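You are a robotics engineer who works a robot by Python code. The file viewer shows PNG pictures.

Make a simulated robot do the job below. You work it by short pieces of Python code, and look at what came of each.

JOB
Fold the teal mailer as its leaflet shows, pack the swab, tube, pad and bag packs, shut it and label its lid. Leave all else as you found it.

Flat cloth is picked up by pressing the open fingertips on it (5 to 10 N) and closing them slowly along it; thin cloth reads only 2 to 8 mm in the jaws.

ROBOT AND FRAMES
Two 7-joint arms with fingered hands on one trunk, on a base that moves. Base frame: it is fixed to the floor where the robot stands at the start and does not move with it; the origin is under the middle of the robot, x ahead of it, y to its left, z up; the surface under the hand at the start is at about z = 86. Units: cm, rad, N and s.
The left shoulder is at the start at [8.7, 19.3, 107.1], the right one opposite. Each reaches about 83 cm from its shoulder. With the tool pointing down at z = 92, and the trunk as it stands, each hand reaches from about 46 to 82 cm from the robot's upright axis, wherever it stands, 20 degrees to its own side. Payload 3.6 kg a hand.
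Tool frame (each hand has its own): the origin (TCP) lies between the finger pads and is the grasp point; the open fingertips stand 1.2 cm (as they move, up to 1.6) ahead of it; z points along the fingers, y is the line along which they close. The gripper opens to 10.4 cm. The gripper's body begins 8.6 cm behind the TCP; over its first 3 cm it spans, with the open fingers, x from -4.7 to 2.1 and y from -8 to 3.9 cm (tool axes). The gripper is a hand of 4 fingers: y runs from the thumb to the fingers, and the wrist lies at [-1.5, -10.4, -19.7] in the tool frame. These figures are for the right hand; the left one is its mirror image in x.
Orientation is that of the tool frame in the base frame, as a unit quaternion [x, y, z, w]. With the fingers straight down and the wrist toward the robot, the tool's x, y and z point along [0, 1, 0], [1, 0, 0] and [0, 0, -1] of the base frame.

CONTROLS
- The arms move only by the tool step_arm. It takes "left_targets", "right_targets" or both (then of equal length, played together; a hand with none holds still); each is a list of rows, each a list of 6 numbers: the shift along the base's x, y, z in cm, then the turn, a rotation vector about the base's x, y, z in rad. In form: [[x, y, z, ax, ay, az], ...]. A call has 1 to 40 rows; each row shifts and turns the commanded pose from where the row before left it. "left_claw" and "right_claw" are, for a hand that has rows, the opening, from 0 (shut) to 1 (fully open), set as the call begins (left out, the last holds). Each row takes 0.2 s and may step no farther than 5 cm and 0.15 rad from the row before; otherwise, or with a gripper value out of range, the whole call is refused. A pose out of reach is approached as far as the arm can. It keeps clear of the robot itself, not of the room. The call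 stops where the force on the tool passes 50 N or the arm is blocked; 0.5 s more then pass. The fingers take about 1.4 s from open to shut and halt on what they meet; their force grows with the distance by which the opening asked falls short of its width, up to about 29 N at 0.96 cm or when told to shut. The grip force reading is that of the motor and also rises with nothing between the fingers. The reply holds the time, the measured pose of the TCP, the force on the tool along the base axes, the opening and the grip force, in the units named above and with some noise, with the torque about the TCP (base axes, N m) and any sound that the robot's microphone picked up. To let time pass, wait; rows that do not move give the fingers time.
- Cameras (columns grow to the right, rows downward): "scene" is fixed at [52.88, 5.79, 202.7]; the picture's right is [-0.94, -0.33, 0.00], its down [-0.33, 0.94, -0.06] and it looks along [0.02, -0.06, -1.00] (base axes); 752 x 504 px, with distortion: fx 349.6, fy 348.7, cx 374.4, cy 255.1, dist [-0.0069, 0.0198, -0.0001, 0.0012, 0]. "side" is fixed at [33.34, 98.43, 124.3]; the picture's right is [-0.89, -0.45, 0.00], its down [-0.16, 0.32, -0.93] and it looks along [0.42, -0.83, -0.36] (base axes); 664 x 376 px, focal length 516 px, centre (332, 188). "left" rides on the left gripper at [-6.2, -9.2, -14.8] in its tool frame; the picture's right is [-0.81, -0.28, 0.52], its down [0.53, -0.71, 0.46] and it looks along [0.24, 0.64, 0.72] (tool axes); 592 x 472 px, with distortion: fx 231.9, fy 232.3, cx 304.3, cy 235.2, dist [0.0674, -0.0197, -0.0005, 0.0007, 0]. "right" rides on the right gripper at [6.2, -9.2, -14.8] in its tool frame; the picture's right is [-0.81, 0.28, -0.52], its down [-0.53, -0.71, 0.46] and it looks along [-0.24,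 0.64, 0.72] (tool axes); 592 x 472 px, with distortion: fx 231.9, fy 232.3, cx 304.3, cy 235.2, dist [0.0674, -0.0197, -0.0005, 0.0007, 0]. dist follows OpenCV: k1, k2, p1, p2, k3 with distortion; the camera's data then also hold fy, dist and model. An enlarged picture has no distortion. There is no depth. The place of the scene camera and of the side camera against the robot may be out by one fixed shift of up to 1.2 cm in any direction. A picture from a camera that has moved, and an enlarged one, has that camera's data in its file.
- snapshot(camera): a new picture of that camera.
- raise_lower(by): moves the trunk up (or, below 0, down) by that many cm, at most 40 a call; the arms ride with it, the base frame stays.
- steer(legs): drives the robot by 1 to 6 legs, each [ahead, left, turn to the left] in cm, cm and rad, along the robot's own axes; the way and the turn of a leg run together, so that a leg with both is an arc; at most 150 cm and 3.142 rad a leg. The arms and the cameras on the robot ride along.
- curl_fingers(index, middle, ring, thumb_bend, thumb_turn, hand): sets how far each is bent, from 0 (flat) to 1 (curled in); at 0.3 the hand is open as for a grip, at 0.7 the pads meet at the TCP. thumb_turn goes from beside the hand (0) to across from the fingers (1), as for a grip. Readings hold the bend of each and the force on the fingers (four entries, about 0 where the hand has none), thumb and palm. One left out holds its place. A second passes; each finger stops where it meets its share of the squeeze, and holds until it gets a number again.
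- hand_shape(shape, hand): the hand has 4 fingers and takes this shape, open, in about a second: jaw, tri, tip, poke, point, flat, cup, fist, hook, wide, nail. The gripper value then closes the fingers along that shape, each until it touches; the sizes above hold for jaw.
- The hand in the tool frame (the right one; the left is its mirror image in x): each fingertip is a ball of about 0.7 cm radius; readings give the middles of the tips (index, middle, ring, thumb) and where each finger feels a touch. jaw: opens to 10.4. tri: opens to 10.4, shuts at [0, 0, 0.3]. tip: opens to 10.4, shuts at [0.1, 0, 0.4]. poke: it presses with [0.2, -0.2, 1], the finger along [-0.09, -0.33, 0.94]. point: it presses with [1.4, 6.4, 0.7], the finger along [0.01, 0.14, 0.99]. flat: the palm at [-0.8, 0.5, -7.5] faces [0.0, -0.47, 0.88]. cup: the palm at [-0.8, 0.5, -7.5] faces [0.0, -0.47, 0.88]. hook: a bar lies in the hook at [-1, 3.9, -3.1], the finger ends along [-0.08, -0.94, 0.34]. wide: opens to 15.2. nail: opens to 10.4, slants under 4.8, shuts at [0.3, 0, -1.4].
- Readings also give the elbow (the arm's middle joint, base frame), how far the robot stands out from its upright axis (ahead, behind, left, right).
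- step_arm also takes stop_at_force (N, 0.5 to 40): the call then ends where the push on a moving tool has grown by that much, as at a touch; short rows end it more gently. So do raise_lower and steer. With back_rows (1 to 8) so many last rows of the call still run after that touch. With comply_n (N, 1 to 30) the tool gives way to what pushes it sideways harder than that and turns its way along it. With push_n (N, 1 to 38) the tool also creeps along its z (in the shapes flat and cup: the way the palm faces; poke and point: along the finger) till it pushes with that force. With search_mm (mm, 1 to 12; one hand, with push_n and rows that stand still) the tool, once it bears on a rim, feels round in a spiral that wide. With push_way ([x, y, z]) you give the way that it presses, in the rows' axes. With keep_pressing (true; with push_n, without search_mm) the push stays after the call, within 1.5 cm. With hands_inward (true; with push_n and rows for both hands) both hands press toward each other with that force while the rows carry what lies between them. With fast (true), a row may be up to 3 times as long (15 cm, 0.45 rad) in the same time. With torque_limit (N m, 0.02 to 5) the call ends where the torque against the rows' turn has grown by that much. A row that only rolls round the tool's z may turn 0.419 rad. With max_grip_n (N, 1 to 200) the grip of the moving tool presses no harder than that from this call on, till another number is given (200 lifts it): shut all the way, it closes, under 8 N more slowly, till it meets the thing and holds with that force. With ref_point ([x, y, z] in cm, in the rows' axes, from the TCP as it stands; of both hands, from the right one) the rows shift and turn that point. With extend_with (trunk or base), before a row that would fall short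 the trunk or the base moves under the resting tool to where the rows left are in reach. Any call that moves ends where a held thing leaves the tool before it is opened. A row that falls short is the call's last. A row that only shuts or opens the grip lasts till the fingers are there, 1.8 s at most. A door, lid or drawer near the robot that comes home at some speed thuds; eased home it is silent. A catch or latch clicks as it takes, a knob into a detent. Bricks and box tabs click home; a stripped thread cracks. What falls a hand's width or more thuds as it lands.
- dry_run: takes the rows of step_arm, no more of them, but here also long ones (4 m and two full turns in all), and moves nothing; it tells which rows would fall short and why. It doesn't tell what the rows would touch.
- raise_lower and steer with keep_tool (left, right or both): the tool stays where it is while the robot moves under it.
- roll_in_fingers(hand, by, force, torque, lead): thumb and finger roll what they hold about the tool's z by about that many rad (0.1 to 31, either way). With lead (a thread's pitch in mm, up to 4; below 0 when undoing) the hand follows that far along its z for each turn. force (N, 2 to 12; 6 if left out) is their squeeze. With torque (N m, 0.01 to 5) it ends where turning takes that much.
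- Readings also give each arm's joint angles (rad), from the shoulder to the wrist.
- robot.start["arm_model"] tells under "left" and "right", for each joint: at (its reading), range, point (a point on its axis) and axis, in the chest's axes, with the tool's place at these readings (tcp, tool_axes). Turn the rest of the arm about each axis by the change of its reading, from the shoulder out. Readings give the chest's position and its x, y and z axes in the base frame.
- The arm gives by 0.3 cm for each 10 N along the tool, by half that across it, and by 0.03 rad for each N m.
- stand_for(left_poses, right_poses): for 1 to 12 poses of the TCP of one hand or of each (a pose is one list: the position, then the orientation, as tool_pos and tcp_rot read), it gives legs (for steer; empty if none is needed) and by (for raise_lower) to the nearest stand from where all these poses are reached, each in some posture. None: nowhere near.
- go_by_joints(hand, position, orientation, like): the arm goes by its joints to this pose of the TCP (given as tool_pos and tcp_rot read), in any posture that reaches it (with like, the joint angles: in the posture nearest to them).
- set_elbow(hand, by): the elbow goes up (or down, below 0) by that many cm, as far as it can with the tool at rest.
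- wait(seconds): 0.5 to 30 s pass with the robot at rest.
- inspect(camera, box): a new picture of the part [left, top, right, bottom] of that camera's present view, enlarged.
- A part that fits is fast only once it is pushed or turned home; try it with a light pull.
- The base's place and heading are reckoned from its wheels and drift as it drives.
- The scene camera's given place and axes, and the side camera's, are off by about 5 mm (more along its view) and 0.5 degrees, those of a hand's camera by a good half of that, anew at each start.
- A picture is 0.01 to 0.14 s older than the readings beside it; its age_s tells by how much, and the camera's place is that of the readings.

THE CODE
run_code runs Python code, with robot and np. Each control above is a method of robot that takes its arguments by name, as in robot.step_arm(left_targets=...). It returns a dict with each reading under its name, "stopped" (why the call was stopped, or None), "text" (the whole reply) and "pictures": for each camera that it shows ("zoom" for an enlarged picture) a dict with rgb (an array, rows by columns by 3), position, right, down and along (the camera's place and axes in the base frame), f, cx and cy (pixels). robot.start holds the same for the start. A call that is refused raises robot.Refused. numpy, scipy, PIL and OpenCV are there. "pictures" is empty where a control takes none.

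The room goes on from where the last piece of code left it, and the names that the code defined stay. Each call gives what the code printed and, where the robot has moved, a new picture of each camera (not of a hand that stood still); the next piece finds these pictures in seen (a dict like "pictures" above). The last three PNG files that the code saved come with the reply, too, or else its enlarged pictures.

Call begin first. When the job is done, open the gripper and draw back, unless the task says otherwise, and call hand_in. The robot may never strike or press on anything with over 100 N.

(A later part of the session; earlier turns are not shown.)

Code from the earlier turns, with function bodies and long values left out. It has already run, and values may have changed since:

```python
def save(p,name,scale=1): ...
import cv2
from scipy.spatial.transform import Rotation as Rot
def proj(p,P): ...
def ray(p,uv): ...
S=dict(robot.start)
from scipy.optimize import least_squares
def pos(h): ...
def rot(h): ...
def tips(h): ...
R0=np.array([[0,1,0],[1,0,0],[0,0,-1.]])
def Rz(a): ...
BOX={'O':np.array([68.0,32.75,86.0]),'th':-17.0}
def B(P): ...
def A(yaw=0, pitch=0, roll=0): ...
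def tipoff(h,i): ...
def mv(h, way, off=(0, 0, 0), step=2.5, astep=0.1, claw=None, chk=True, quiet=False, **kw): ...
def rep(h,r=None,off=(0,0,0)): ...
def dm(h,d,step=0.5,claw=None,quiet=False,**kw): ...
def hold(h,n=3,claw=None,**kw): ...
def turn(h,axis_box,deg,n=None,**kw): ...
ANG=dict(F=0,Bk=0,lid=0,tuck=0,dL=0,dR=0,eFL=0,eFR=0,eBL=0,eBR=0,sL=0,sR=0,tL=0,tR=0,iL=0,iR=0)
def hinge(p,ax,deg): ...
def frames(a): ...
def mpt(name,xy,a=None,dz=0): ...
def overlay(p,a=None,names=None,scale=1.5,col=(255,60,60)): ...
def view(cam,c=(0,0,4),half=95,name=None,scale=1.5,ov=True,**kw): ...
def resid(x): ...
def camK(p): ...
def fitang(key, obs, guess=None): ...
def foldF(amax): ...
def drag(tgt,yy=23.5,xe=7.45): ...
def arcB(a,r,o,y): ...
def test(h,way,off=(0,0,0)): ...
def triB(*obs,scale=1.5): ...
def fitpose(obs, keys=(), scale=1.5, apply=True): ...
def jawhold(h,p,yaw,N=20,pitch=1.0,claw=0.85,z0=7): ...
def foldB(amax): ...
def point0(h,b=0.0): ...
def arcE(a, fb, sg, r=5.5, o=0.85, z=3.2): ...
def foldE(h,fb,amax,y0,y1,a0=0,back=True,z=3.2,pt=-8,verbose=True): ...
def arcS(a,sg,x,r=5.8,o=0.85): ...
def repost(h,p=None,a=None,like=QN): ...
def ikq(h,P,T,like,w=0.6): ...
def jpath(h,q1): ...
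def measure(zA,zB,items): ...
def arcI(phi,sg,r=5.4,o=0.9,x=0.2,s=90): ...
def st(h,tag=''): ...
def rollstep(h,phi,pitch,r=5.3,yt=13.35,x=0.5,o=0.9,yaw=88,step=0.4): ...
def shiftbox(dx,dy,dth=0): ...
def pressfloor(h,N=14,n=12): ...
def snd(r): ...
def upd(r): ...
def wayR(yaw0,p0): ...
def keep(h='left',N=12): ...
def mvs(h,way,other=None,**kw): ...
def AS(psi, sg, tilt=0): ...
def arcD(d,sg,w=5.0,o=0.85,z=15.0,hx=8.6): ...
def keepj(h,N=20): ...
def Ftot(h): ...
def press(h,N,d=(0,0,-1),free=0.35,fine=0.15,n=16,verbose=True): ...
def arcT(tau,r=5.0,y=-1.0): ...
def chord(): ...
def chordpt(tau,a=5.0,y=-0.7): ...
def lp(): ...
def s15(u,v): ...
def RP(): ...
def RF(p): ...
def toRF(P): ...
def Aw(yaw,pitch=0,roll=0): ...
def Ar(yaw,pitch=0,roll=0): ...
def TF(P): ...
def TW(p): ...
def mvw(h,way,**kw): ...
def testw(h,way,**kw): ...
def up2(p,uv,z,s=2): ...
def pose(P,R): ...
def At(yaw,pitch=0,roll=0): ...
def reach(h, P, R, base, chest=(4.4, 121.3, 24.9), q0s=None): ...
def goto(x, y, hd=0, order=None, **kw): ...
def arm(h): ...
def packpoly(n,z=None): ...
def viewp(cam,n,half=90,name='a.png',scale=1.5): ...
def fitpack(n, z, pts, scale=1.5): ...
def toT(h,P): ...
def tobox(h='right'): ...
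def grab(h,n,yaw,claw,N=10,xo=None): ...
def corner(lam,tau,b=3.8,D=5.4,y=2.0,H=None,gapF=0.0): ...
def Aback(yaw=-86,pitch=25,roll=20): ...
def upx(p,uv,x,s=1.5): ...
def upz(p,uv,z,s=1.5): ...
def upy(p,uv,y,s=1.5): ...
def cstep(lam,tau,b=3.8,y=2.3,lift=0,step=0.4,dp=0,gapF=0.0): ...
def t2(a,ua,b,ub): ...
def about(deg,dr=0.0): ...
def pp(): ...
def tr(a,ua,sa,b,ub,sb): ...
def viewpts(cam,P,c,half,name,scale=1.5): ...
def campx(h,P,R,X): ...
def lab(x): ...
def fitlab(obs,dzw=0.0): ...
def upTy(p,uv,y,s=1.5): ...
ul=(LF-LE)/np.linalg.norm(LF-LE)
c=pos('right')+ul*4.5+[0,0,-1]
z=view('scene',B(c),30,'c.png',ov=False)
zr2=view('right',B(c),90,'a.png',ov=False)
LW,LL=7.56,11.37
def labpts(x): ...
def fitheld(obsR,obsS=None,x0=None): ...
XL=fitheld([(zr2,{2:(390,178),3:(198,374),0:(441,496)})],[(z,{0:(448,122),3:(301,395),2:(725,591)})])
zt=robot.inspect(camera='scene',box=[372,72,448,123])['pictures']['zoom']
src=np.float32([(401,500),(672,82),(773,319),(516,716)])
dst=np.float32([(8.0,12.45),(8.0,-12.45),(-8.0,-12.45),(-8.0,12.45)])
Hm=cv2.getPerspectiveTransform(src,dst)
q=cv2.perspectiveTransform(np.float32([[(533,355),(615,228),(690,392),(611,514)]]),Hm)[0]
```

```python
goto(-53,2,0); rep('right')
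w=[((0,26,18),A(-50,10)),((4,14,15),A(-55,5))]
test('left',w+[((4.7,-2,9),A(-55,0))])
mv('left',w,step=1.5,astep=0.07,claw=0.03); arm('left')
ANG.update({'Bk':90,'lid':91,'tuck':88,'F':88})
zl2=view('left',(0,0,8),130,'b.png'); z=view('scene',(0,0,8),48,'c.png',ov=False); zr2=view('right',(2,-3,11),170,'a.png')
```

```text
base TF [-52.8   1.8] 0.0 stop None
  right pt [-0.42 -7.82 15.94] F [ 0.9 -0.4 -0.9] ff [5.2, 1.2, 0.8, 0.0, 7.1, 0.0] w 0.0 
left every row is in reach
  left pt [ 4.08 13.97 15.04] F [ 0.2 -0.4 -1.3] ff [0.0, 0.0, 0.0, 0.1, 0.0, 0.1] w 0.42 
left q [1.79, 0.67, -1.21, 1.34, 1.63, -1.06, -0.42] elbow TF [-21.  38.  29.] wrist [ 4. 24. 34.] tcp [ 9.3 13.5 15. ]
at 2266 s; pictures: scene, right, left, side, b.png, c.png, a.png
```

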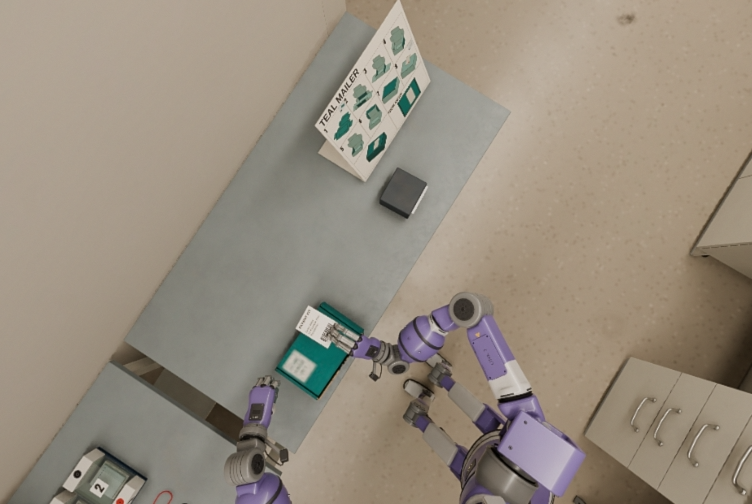

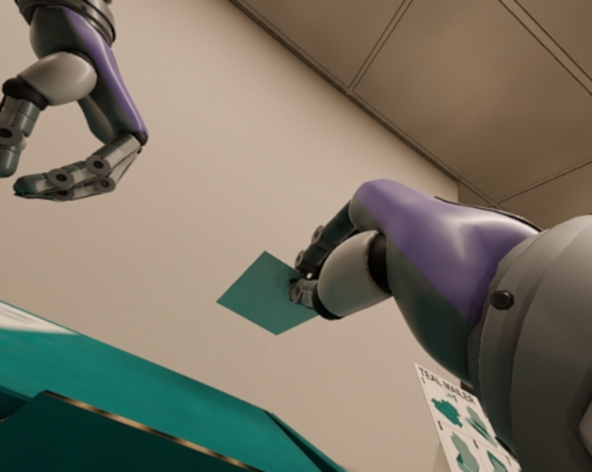

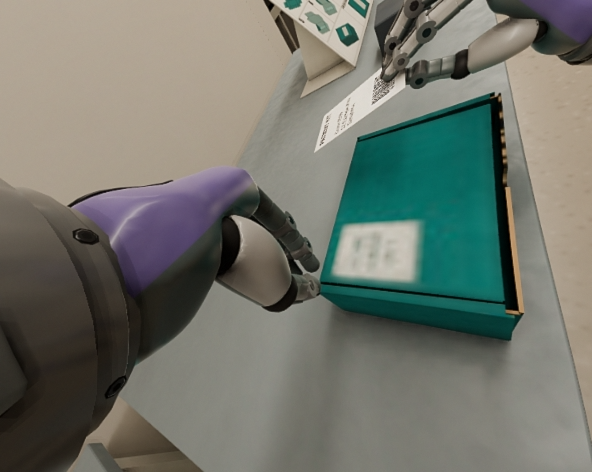

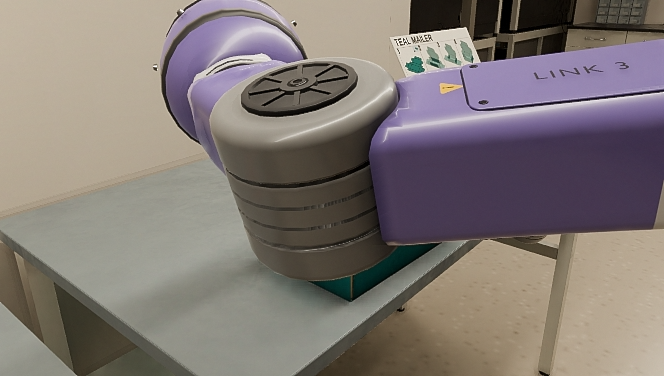

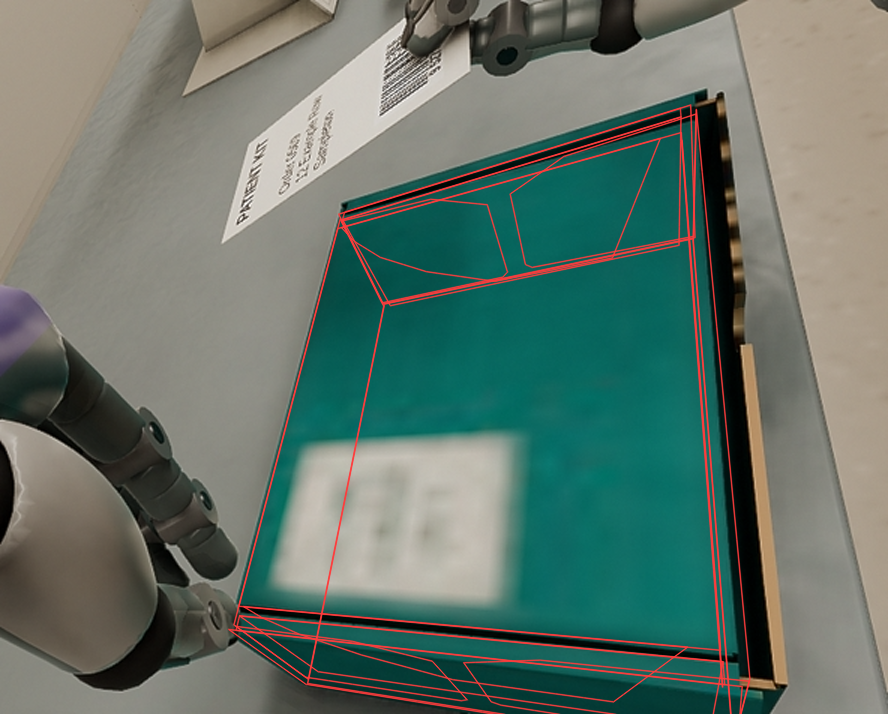

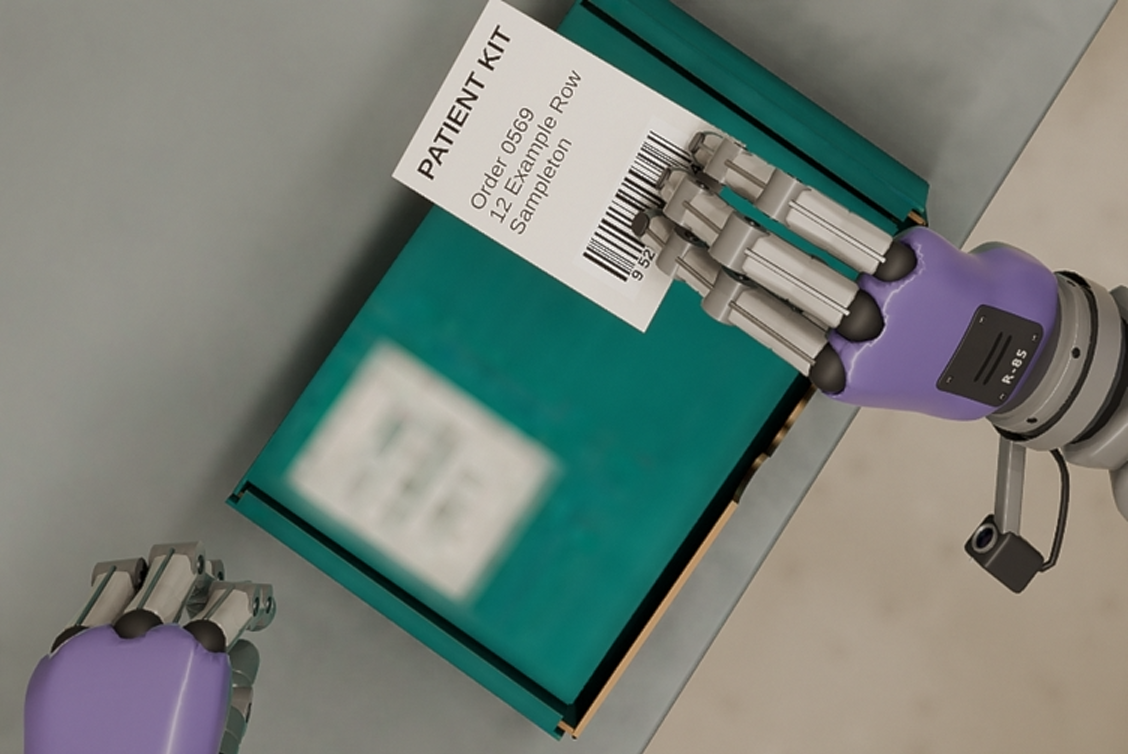

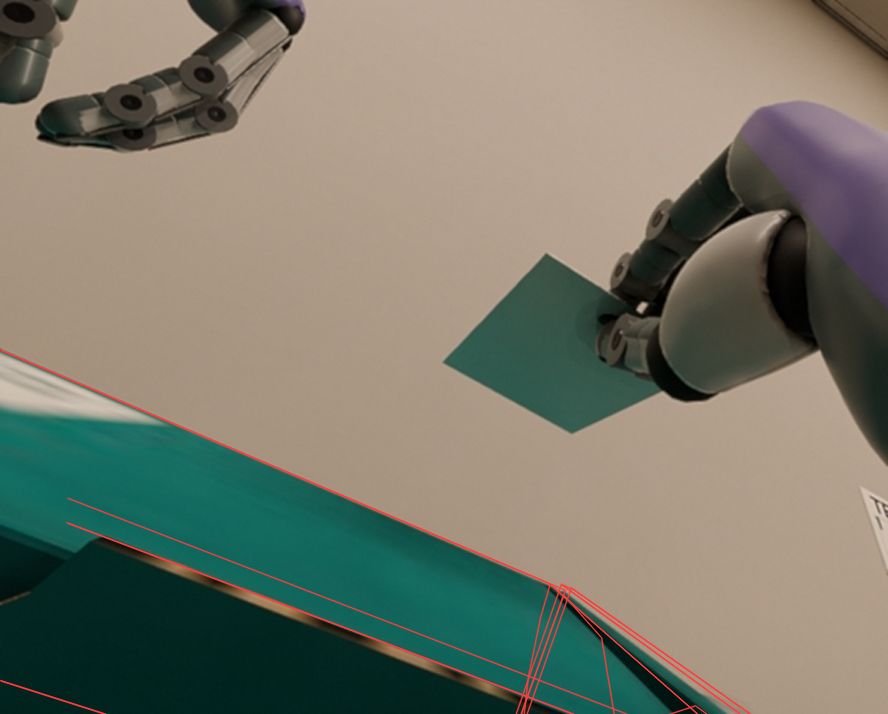

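```python
print(ANG)
z=view('scene',(-2,-2,8),50,'a.png',ov=False)
zr=view('right',(-2,-5,10),170,'b.png',ov=False)
zl=view('left',(0,-2,8),150,'c.png',ov=False)
print(B(pos('right')),B(pos('left')),S['right_finger forces'])
```

```text
{'F': 88, 'Bk': 90, 'lid': 91, 'tuck': 88, 'dL': 89, 'dR': 89, 'eFL': 90, 'eFR': 90, 'eBL': 90, 'eBR': 90, 'sL': 89.91464624819375, 'sR': 90, 'tL': 88, 'tR': 90, 'iL': 92, 'iR': 90}
[-0.60135178 -7.72331932 16.02      ] [ 4.08407766 13.97176194 15.04      ] [5.3, 0.9, 0.8, 0.1, 7.1, 0.0]
at 2266 s; pictures: a.png, b.png, c.png
```

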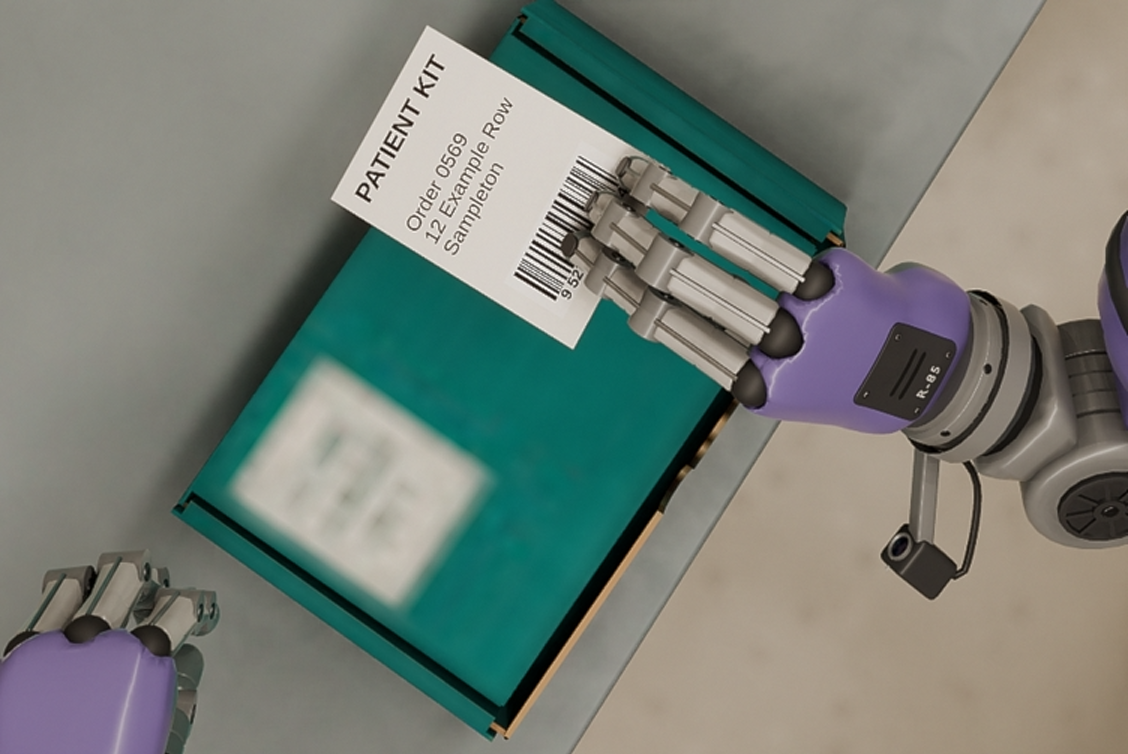

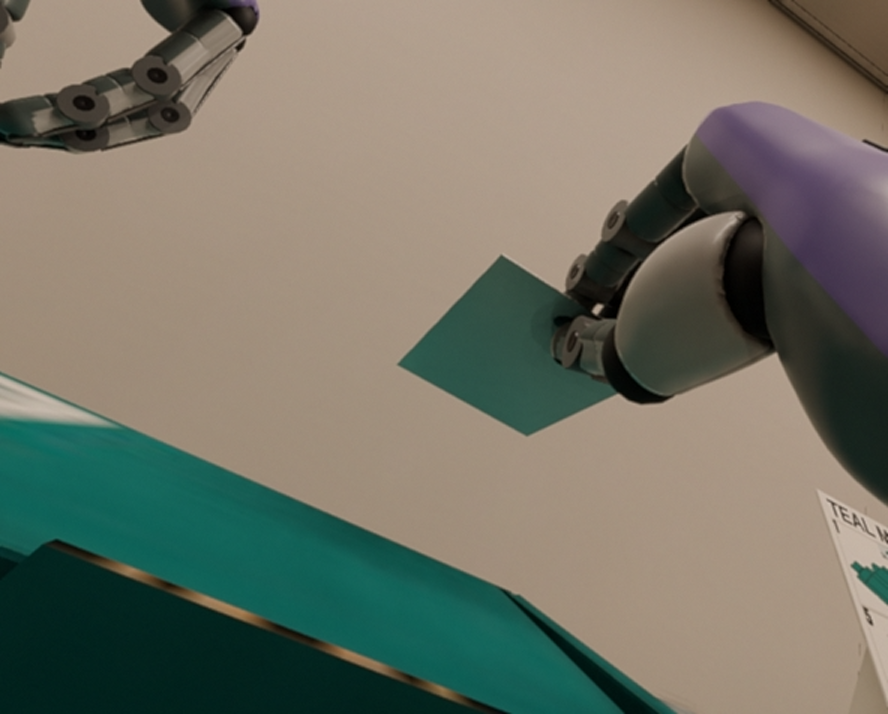

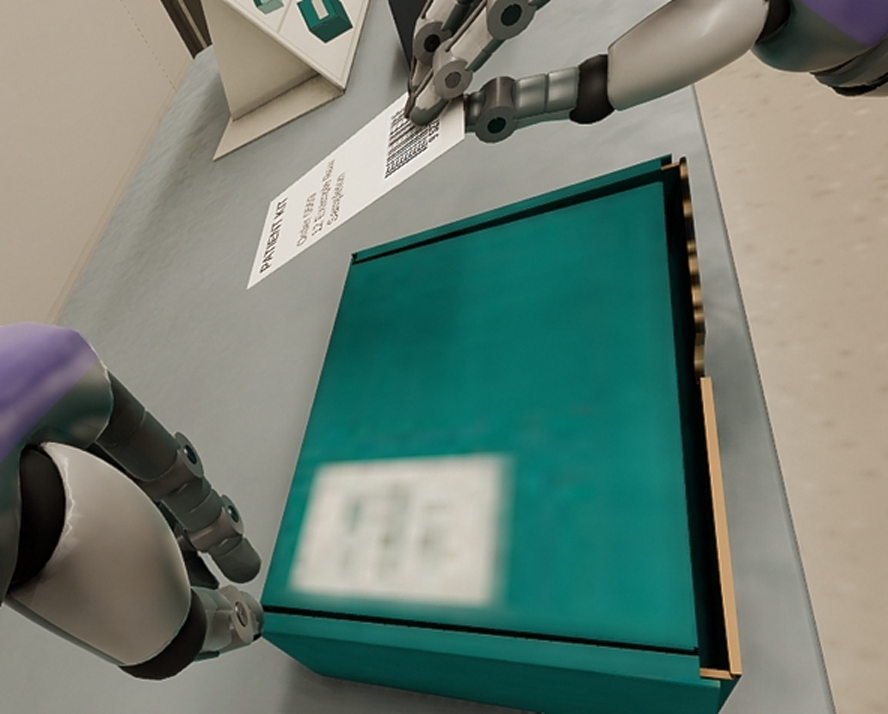

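```python
XL=fitheld([(zr,{2:(501,255),3:(398,364),0:(527,436)}),(zl,{3:(248,289),0:(269,204),2:(465,137)})],[(z,{0:(428,26),3:(331,199),2:(573,349)})])
for p in labpts(XL): print(B(pos('right')+rot('right')@p).round(2))
print('scene')
for n,uv in dict(RL=(171,512),FL=(505,740),FR=(846,207),lidRL=(191,489),lidFL=(503,704),lidRR=(516,27),stk1=(323,358),stk2=(497,474),stk3=(402,612),stk4=(228,497)).items(): print(n,upz(z,uv,7.35))
print('left')
for n,uv in dict(RR=(352,254),FR=(671,155),lidFR=(660,182),lidFL=(697,648),lidRL=(263,604),lidRR=(352,265),FL=(741,676)).items(): print(n,upz(zl,uv,7.35))
print('tips',B(tips('right')).round(2))
```

```text
[-0.13  0.07 -0.99  4.92  0.88  1.19  0.2  -1.28] res [11. -6.  6. -3.  7. -3.  1.  8.  4.  7. -3. 14. -2. -0.  0.  1.  1. -0.
 -1.  0. -0.]
[  9.84 -10.51  13.57]
[ -1.17 -11.7   16.14]
[-1.94 -4.18 16.32]
[ 9.07 -3.   13.75]
scene
RL [ 8.48 11.39  7.35]
FL [-7.98 11.25  7.35]
FR [ -7.47 -14.2    7.35]
lidRL [ 8.34 10.18  7.35]
lidFL [-7.1  10.12  7.35]
lidRR [  7.96 -12.67   7.35]
stk1 [6.88 2.84 7.35]
stk2 [-1.69  2.7   7.35]
stk3 [-1.61  9.41  7.35]
stk4 [6.9  9.6  7.35]
left
RR [  7.98 -13.29   7.35]
FR [ -8.54 -13.06   7.35]
lidFR [ -8.03 -11.27   7.35]
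lidFL [-7.91 11.38  7.35]
lidRL [ 7.8  11.11  7.35]
lidRR [  7.76 -12.14   7.35]
FL [-8.84 12.1   7.35]
tips [[ -0.32  -7.03  16.46]
 [ -0.17  -8.68  16.67]
 [ -0.29 -10.42  16.6 ]
 [ -0.54  -7.59  15.41]]
at 2266 s; pictures: none, as the robot has not moved
```

```python
for uv in [(470,110),(490,141),(520,128),(575,120),(600,123),(640,105),(700,72),(760,40),(800,70),(850,97)]:
    c,v=ray(zl,((uv[0]+.5)/1.5-.5,(uv[1]+.5)/1.5-.5))
    Rr=rot('right'); p=pos('right')
    t=((p-c)@Rr[:,0])/(v@Rr[:,0]); P=c+t*v
    print(uv,((P-p)@Rr).round(1),B(P).round(1))
print(S['right_fingertips'])
print(Rot.from_matrix(Rz(-BOX['th'])@rot('right')@R0.T).as_euler('ZYX',degrees=True))
```

```text
(470, 110) [-0.  -0.3 -1.2] [-1.8 -7.8 15.8]
(490, 141) [ 0.  -2.  -1.4] [-2.2 -7.9 14.2]
(520, 128) [ 0.  -2.2 -2.5] [-3.4 -8.  14.2]
(575, 120) [ 0.  -3.1 -4.3] [-5.3 -8.1 13.6]
(600, 123) [-0.  -3.7 -5. ] [-6.1 -8.2 13.1]
(640, 105) [ 0.  -3.8 -6.3] [-7.4 -8.3 13.1]
(700, 72) [-0.  -3.8 -8.2] [-9.2 -8.5 13.4]
(760, 40) [ 0.  -3.8 -9.8] [-10.8  -8.7  13.7]
(800, 70) [ -0.   -5.6 -10.8] [-12.   -8.8  12. ]
(850, 97) [ -0.   -7.6 -12. ] [-13.5  -8.9  10.2]
[[0.67, 0.48, 0.28], [-0.99, 0.69, 0.25], [-2.71, 0.58, -0.02], [0.13, -0.59, 0.16]]
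[  5.01609675 -81.82674021   0.17174169]
at 2266 s; pictures: none, as the robot has not moved
```

```python
def labworld(): return np.array([pos('right')+rot('right')@p for p in labpts(XL)])
P=labpts(XL); offF=(P[0]+P[3])/2; print(offF)
Rl=Rot.from_rotvec(np.radians(XL[3:6])).as_matrix()
def Rlab(down,yaw=0):
    # tool orientation so that the label's long axis points along box x, 'down' degrees below the horizontal, far edge level
    return A(yaw,90-down)@Rl.T
Rt=Rlab(17,-0.3)
print(Rot.from_matrix(Rz(-BOX['th'])@Rt@R0.T).as_euler('ZYX',degrees=True))
test('right',[((5.9,-2,10),Rt),((5.9,-2,7.3),Rt),((1.5,-2,7.3),Rt),((-3,-2,12),Rt)],off=offF)
print(arm('right'))
```

```text
[ 0.05455184 -0.90156171 10.33749611]
[  5.52512508 -77.85143672  -6.52046305]
right every row is in reach
right q [1.6, 0.69, -1.95, 1.88, -1.11, -1.6, 2.1] elbow TF [-24. -35.  23.] wrist [-17. -11.   9.] tcp [ 4.1 -8.1 16. ]
None
at 2266 s; pictures: scene, side
```

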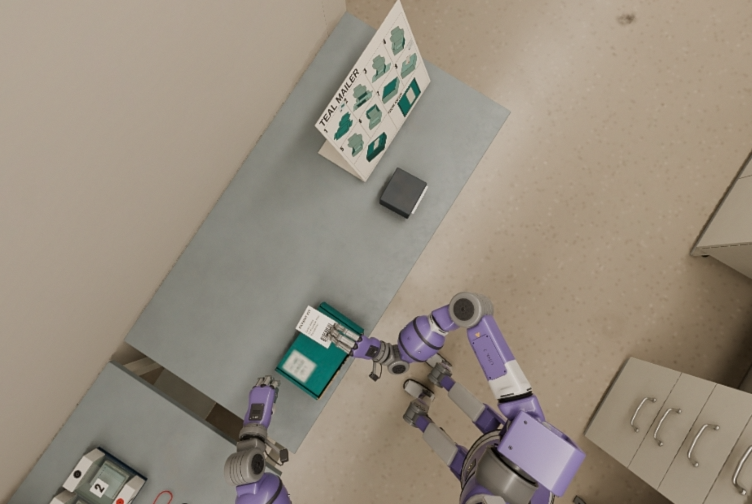

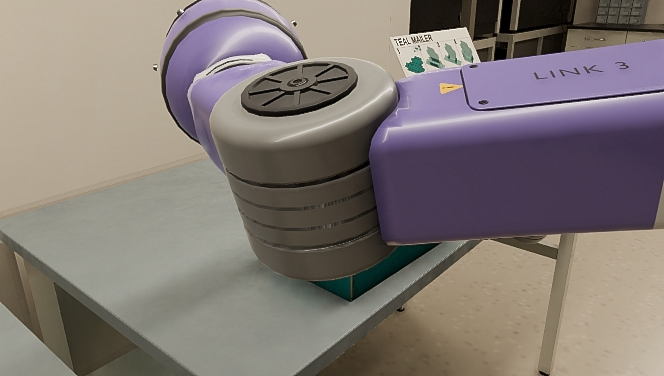

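```python
r=mv('right',[((7,-3,12.5),Rt),((5.9,-2,9.9),Rt)],off=offF,step=1.0,astep=0.03)
hold('right',2)
z=view('scene',(0,0,7.3),45,'a.png',ov=False)
zr=view('right',(0,-2,9),150,'b.png',ov=False)
zl=view('left',(0,-2,8),150,'c.png',ov=False)
print(B(labworld()).round(2)); print(S['right_finger forces'])
for p in (z,zr,zl): print(((proj(p,labworld()+(np.array([XL[6],XL[7],0]) if p is z else 0))+.5)*1.5-.5).round(0).tolist())
```

```text
right pt [ 6.1  -2.19  9.98] F [ 0.1 -0.1 -1. ] ff [5.3, 0.8, 0.9, 0.0, 7.2, 0.0] w 0.0 
[[ 6.1  -5.92  9.99]
 [-4.77 -5.87 13.32]
 [-4.74  1.69 13.3 ]
 [ 6.13  1.64  9.96]]
[6.0, 0.8, 1.1, 0.0, 7.8, 0.0]
[[518.0, 127.0], [756.0, 317.0], [633.0, 499.0], [399.0, 302.0]]
[[479.0, 394.0], [649.0, 314.0], [457.0, 189.0], [334.0, 314.0]]
[[341.0, 296.0], [560.0, 165.0], [555.0, 301.0], [313.0, 405.0]]
at 2269 s; pictures: scene, right, side, a.png, b.png, c.png
```

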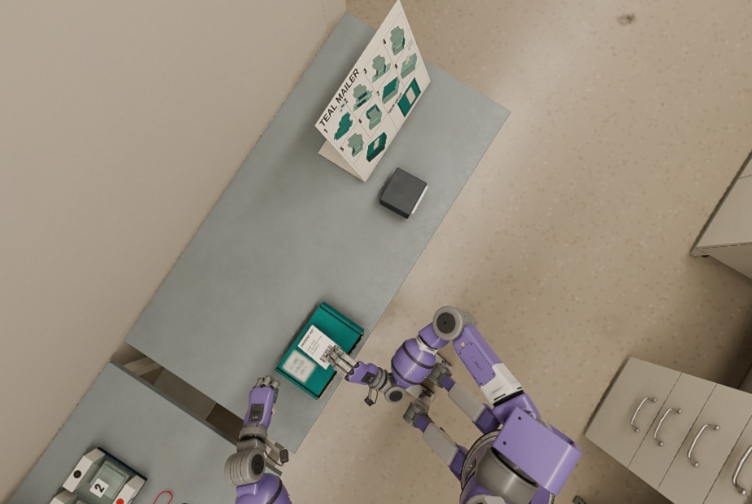

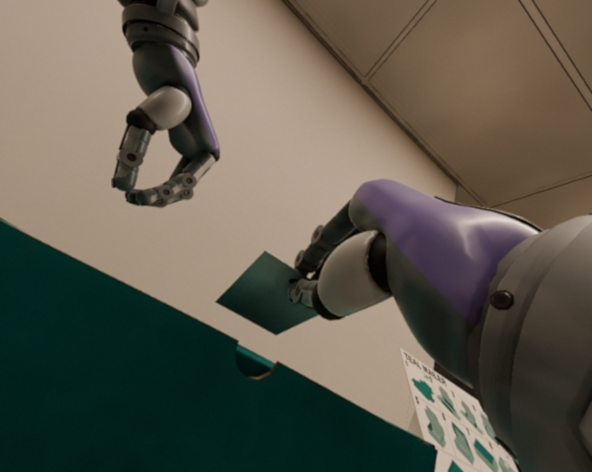

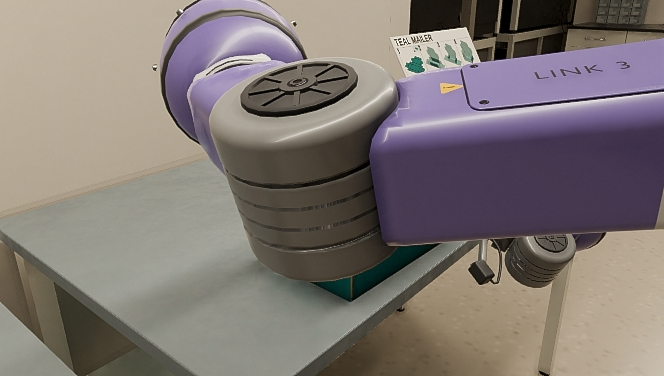

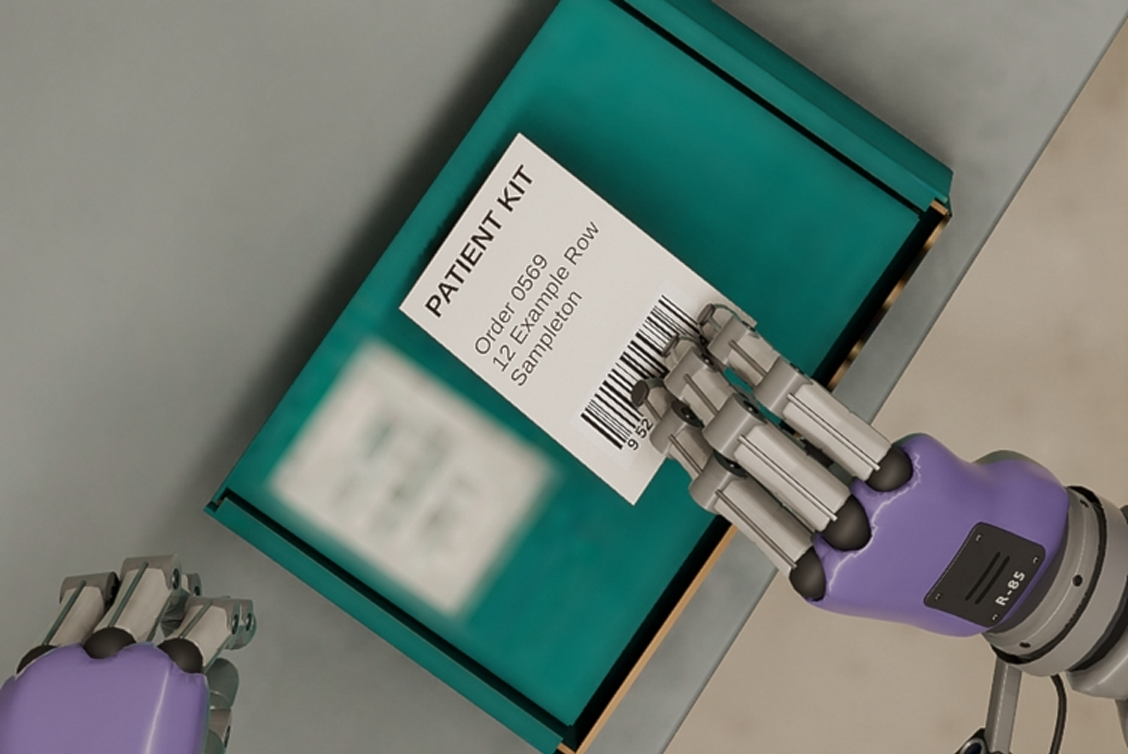

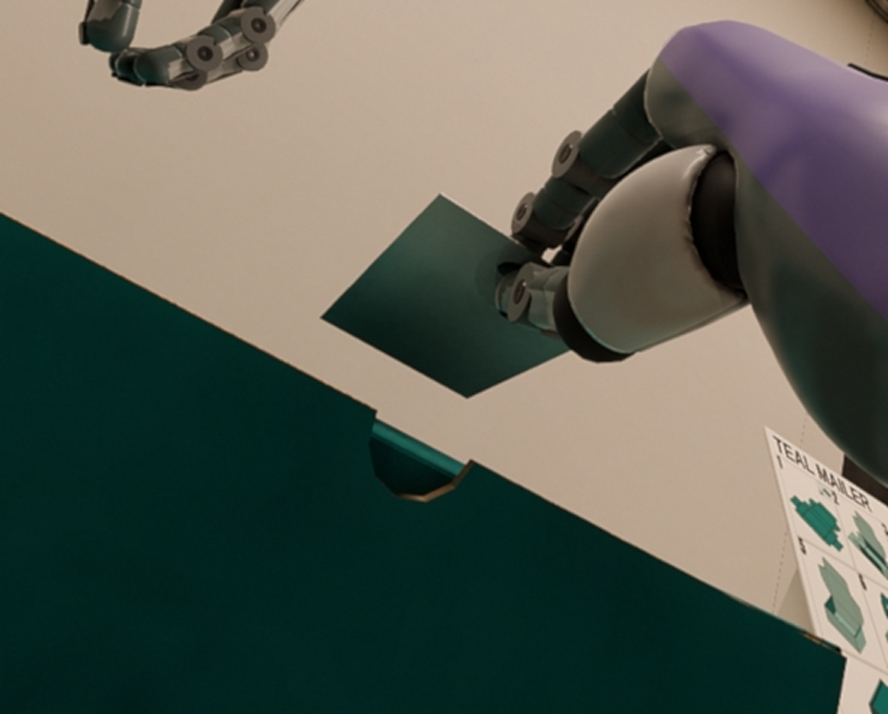

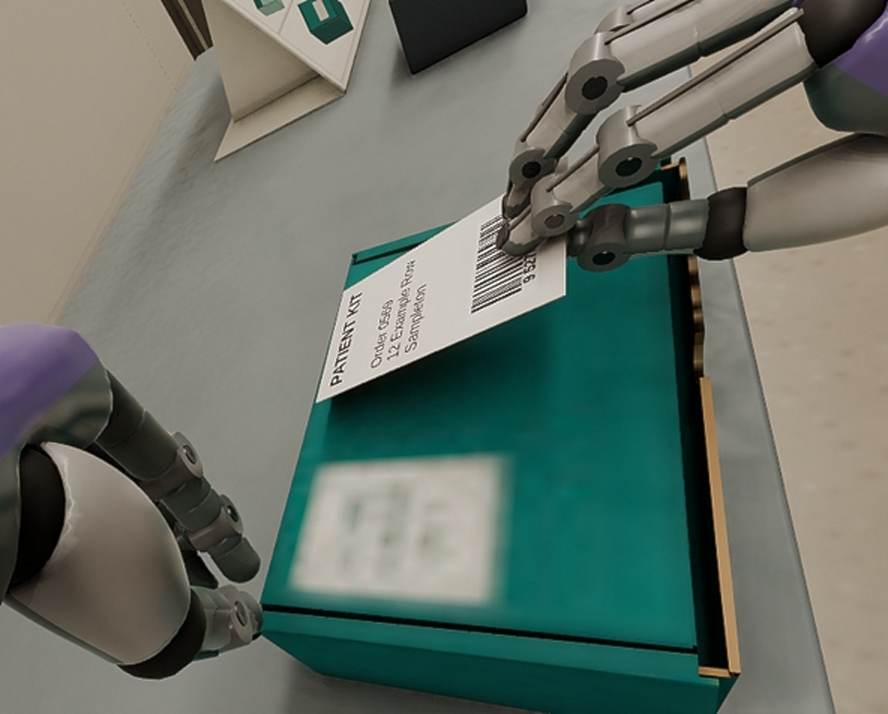

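```python
def lidframe(p,c,z0=7.35):
    # c: dict of lid corners in px -> origin and angle of the box in this picture's own measure
    ref={'RL':(7.87,11.2),'FL':(-7.58,11.2),'FR':(-7.58,-11.2),'RR':(7.87,-11.2)}
    X=np.array([ref[k] for k in c]); Y=np.array([upz(p,c[k],z0)[:2] for k in c])
    f=lambda x:((X*x[3])@Rz(x[2])[:2,:2].T+x[:2]-Y).ravel()
    s=least_squares(f,[0,0,0,1]); print('lid',s.x.round(3),s.fun.round(2)); return s.x
def inlid(x,P): return (((np.array(P)[:2]-x[:2])@Rz(x[2])[:2,:2])/x[3]).round(2)
xs=lidframe(z,dict(RL=(227,486),FL=(571,725),FR=(920,212)))
for n,uv,h in [('FR',(519,133),9.99),('FL',(400,308),9.96),('NL',(633,505),13.3)]: print(n,inlid(xs,upz(z,uv,h)))
xl=lidframe(zl,dict(FR=(660,182),FL=(697,648),RL=(263,604),RR=(352,265)))
for n,uv,h in [('FR',(345,291),9.99),('FL',(316,403),9.96),('NL',(565,294),13.3)]: print(n,inlid(xl,upz(zl,uv,h)))
```

```text
lid [ 0.371 -1.064 -0.196  1.004] [ 0.05 -0.04 -0.08  0.01  0.03  0.04]
FR [ 6.09 -5.84]
FL [6.08 1.68]
NL [-4.7   1.72]
lid [-0.271 -0.2   -0.786  1.025] [-0.12 -0.31  0.06 -0.04  0.18 -0.01 -0.12  0.35]
FR [ 6.15 -5.84]
FL [6.06 1.8 ]
NL [-4.69  1.57]
at 2269 s; pictures: none, as the robot has not moved
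```

```python
r=dm('right',(-0.35,0.07,-2.15),step=0.4,stop_at_force=5)
hold('right',2)
z=view('scene',(0,0,7.3),45,'a.png',ov=False)
zl=view('left',(0,-2,8),110,'c.png',ov=False)
print(B(labworld()).round(2)); rep('right')
```

```text
right pt [-4.26 -1.83 10.68] F [0.  0.2 0. ] ff [6.0, 0.3, 1.1, 0.1, 7.6, 0.1] w 0.0 
[[ 5.61 -5.78  7.66]
 [-5.26 -5.73 10.99]
 [-5.23  1.83 10.97]
 [ 5.64  1.78  7.63]]
  right pt [-4.29 -1.84 10.7 ] F [-0.2 -0.1 -0.2] ff [6.1, 0.5, 1.2, 0.0, 7.5, 0.1] w 0.0
at 2271 s; pictures: scene, right, side, a.png, c.png
```

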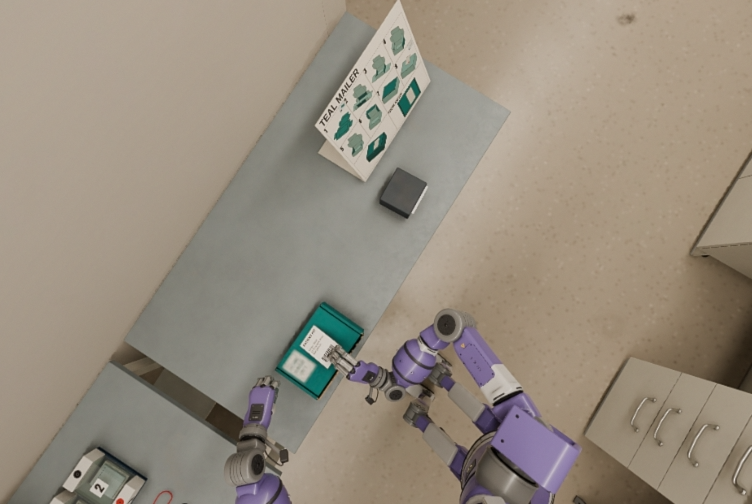

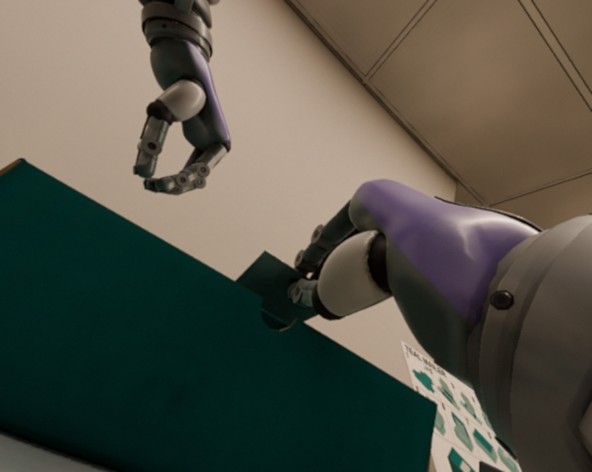

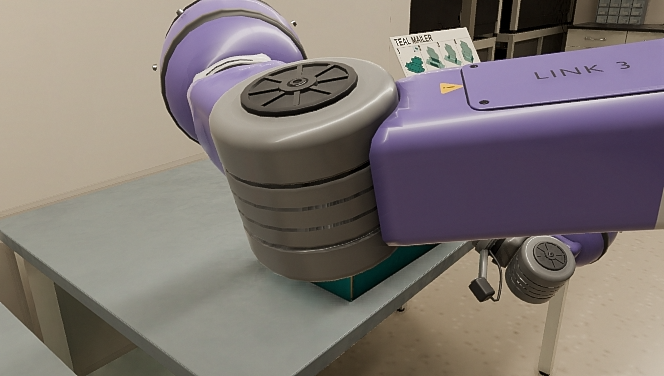

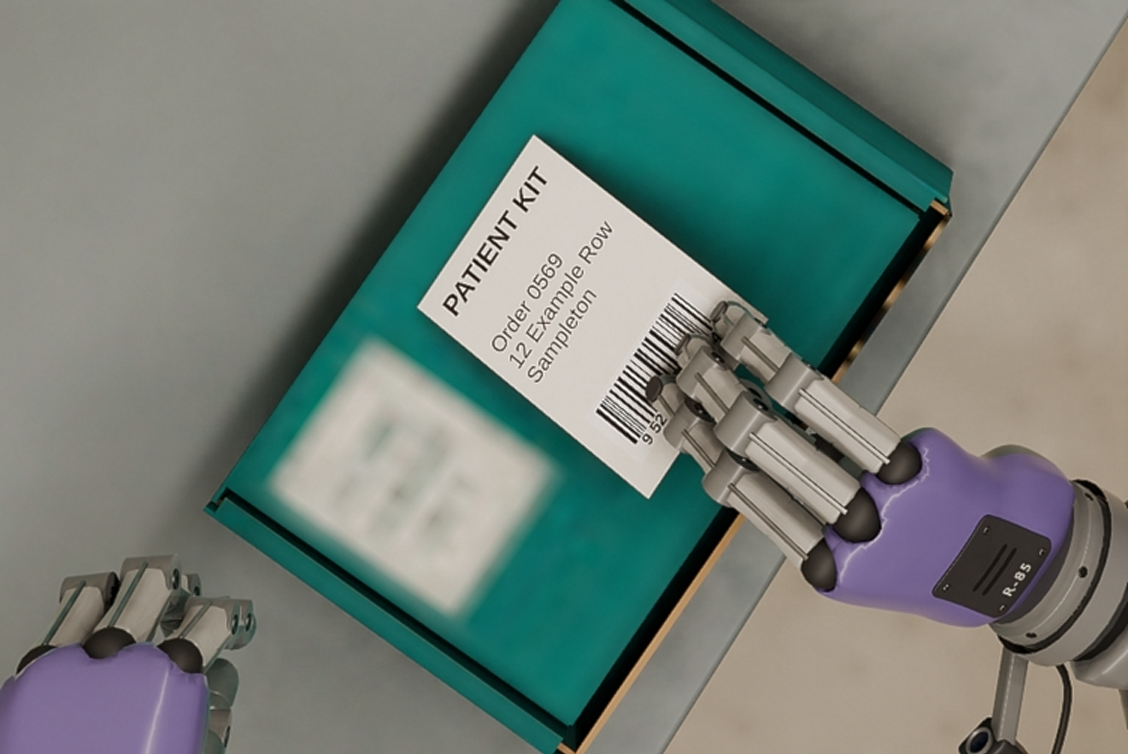

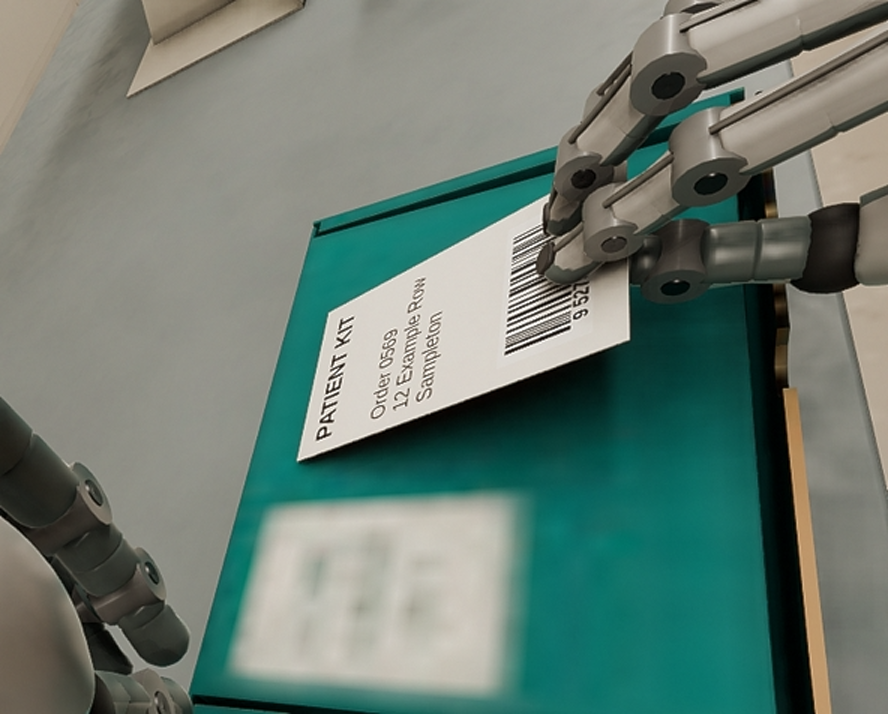

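```python
for n,uv,h in [('FR',(534,135),7.66),('FL',(417,306),7.63),('NL',(648,498),10.97)]: print(n,inlid(xs,upz(z,uv,h)))
r=dm('right',(0.12,0,-0.4),step=0.1,stop_at_force=4)
hold('right',3); rep('right')
z=view('scene',(0,0,7.3),45,'a.png',ov=False)
zl=view('left',(0,-2,8),110,'c.png',ov=False)
print(B(labworld()).round(2))
print(S['left_fingertips'], B(tips('left')).round(2))
```

```text
FR [ 5.75 -5.6 ]
FL [5.77 1.92]
NL [-5.08  1.9 ]
  right pt [-4.18 -1.78 10.43] F [-0.6  0.  -0.3] ff [6.0, 0.4, 1.1, 0.0, 7.5, 0.0] w 0.0 
  right pt [-4.2  -1.77 10.43] F [ 0.1  0.3 -0.1] ff [6.1, 0.4, 1.0, 0.0, 7.5, 0.0] w 0.0 
[[ 5.7  -5.73  7.41]
 [-5.17 -5.66 10.72]
 [-5.13  1.9  10.7 ]
 [ 5.75  1.83  7.38]]
[[-0.62, 0.8, 0.38], [1.02, 0.92, 0.41], [2.62, 0.95, 0.07], [-0.12, -0.88, 0.22]] [[ 4.05 12.97 14.74]
 [ 5.46 13.81 14.72]
 [ 6.77 14.73 15.05]
 [ 3.48 14.63 14.76]]
at 2273 s; pictures: scene, right, side, a.png, c.png
```

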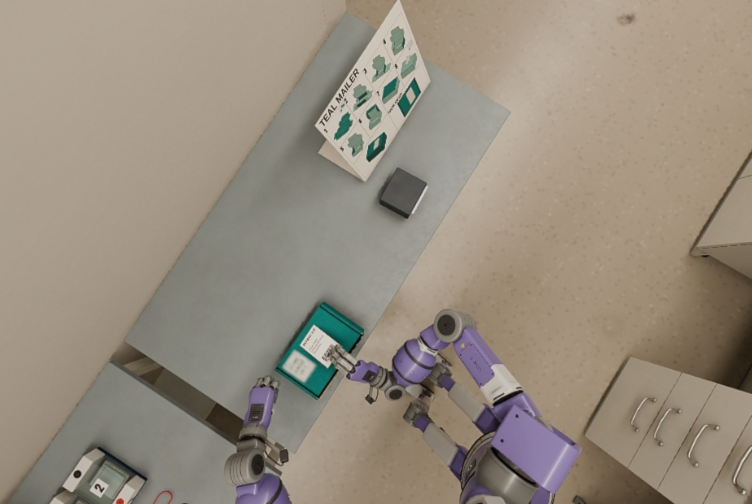

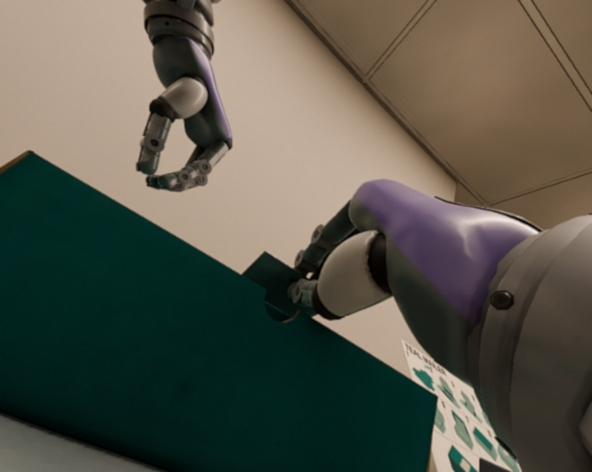

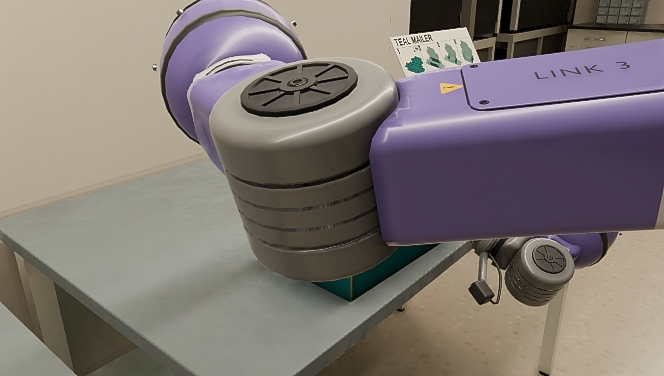

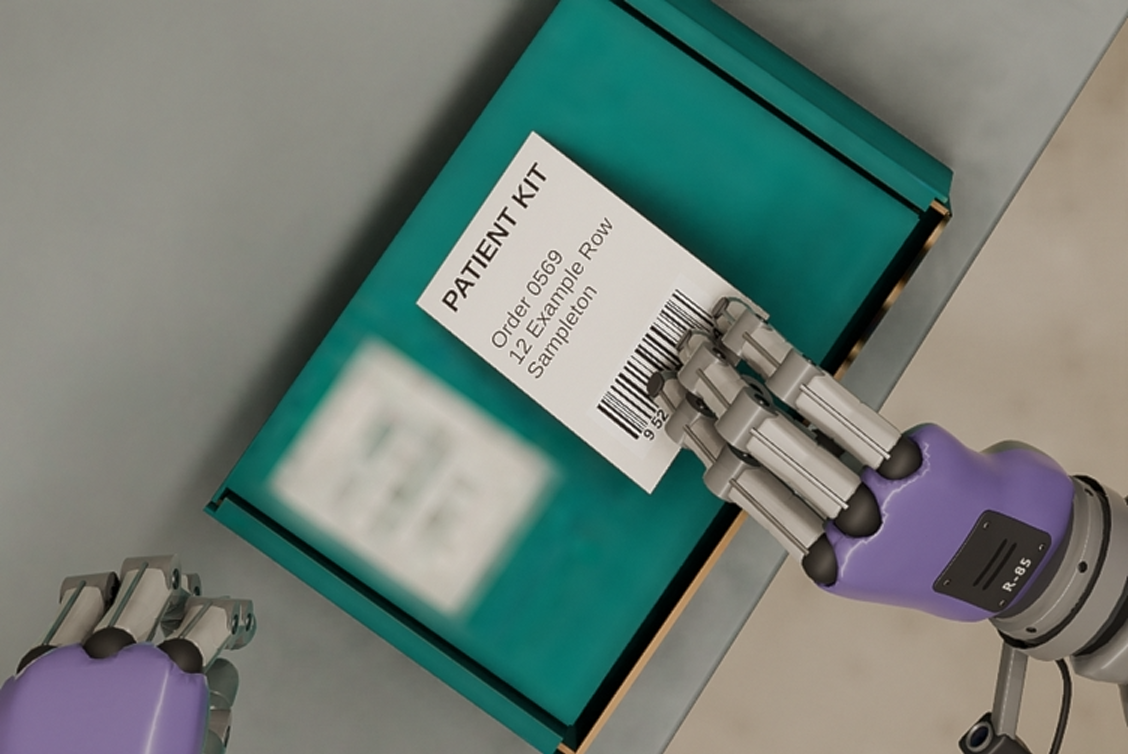

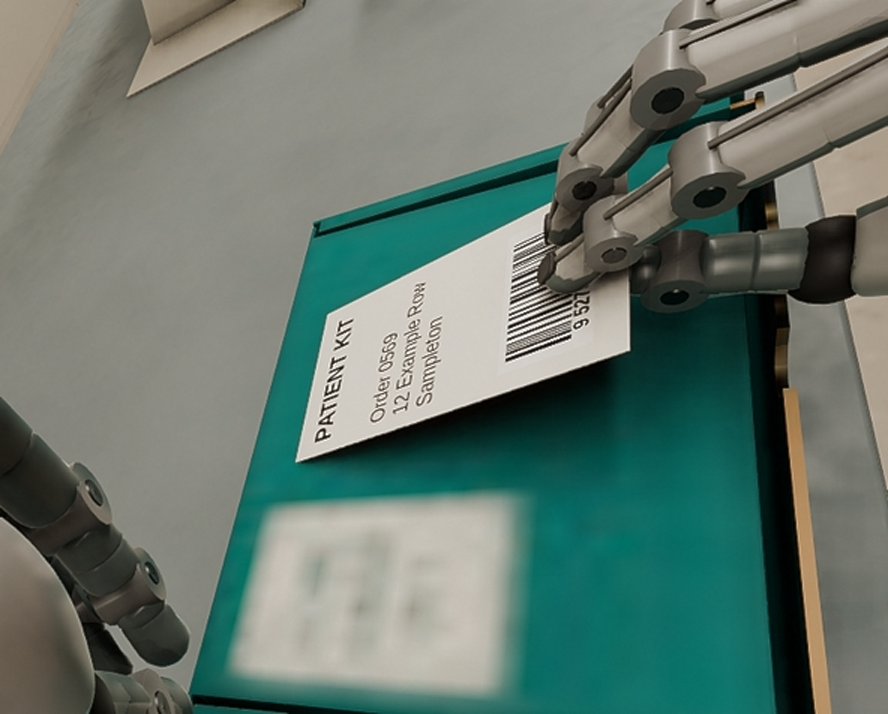

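```python
RLh=A(-55,3)
oi=tipoff('left',0)
r=mv('left',[((5.0,4,13),RLh),((4.8,-2.9,9.6),RLh)],off=oi,step=1.5,stop_at_force=6)
hold('left',2)
print(B(tips('left')).round(2))
z=view('scene',(0,0,7.3),45,'a.png',ov=False)
zl=view('left',(3,-2,8),110,'c.png',ov=False)
```

```text
left pt [ 4.7  -2.93  9.5 ] F [0.5 0.2 0.5] ff [0.1, 0.0, 0.1, 0.0, 0.0, 0.0] w 0.42 
[[ 4.69 -2.92  9.5 ]
 [ 6.1  -2.08  9.49]
 [ 7.42 -1.17  9.83]
 [ 4.13 -1.25  9.57]]
at 2281 s; pictures: scene, left, side, a.png, c.png
```

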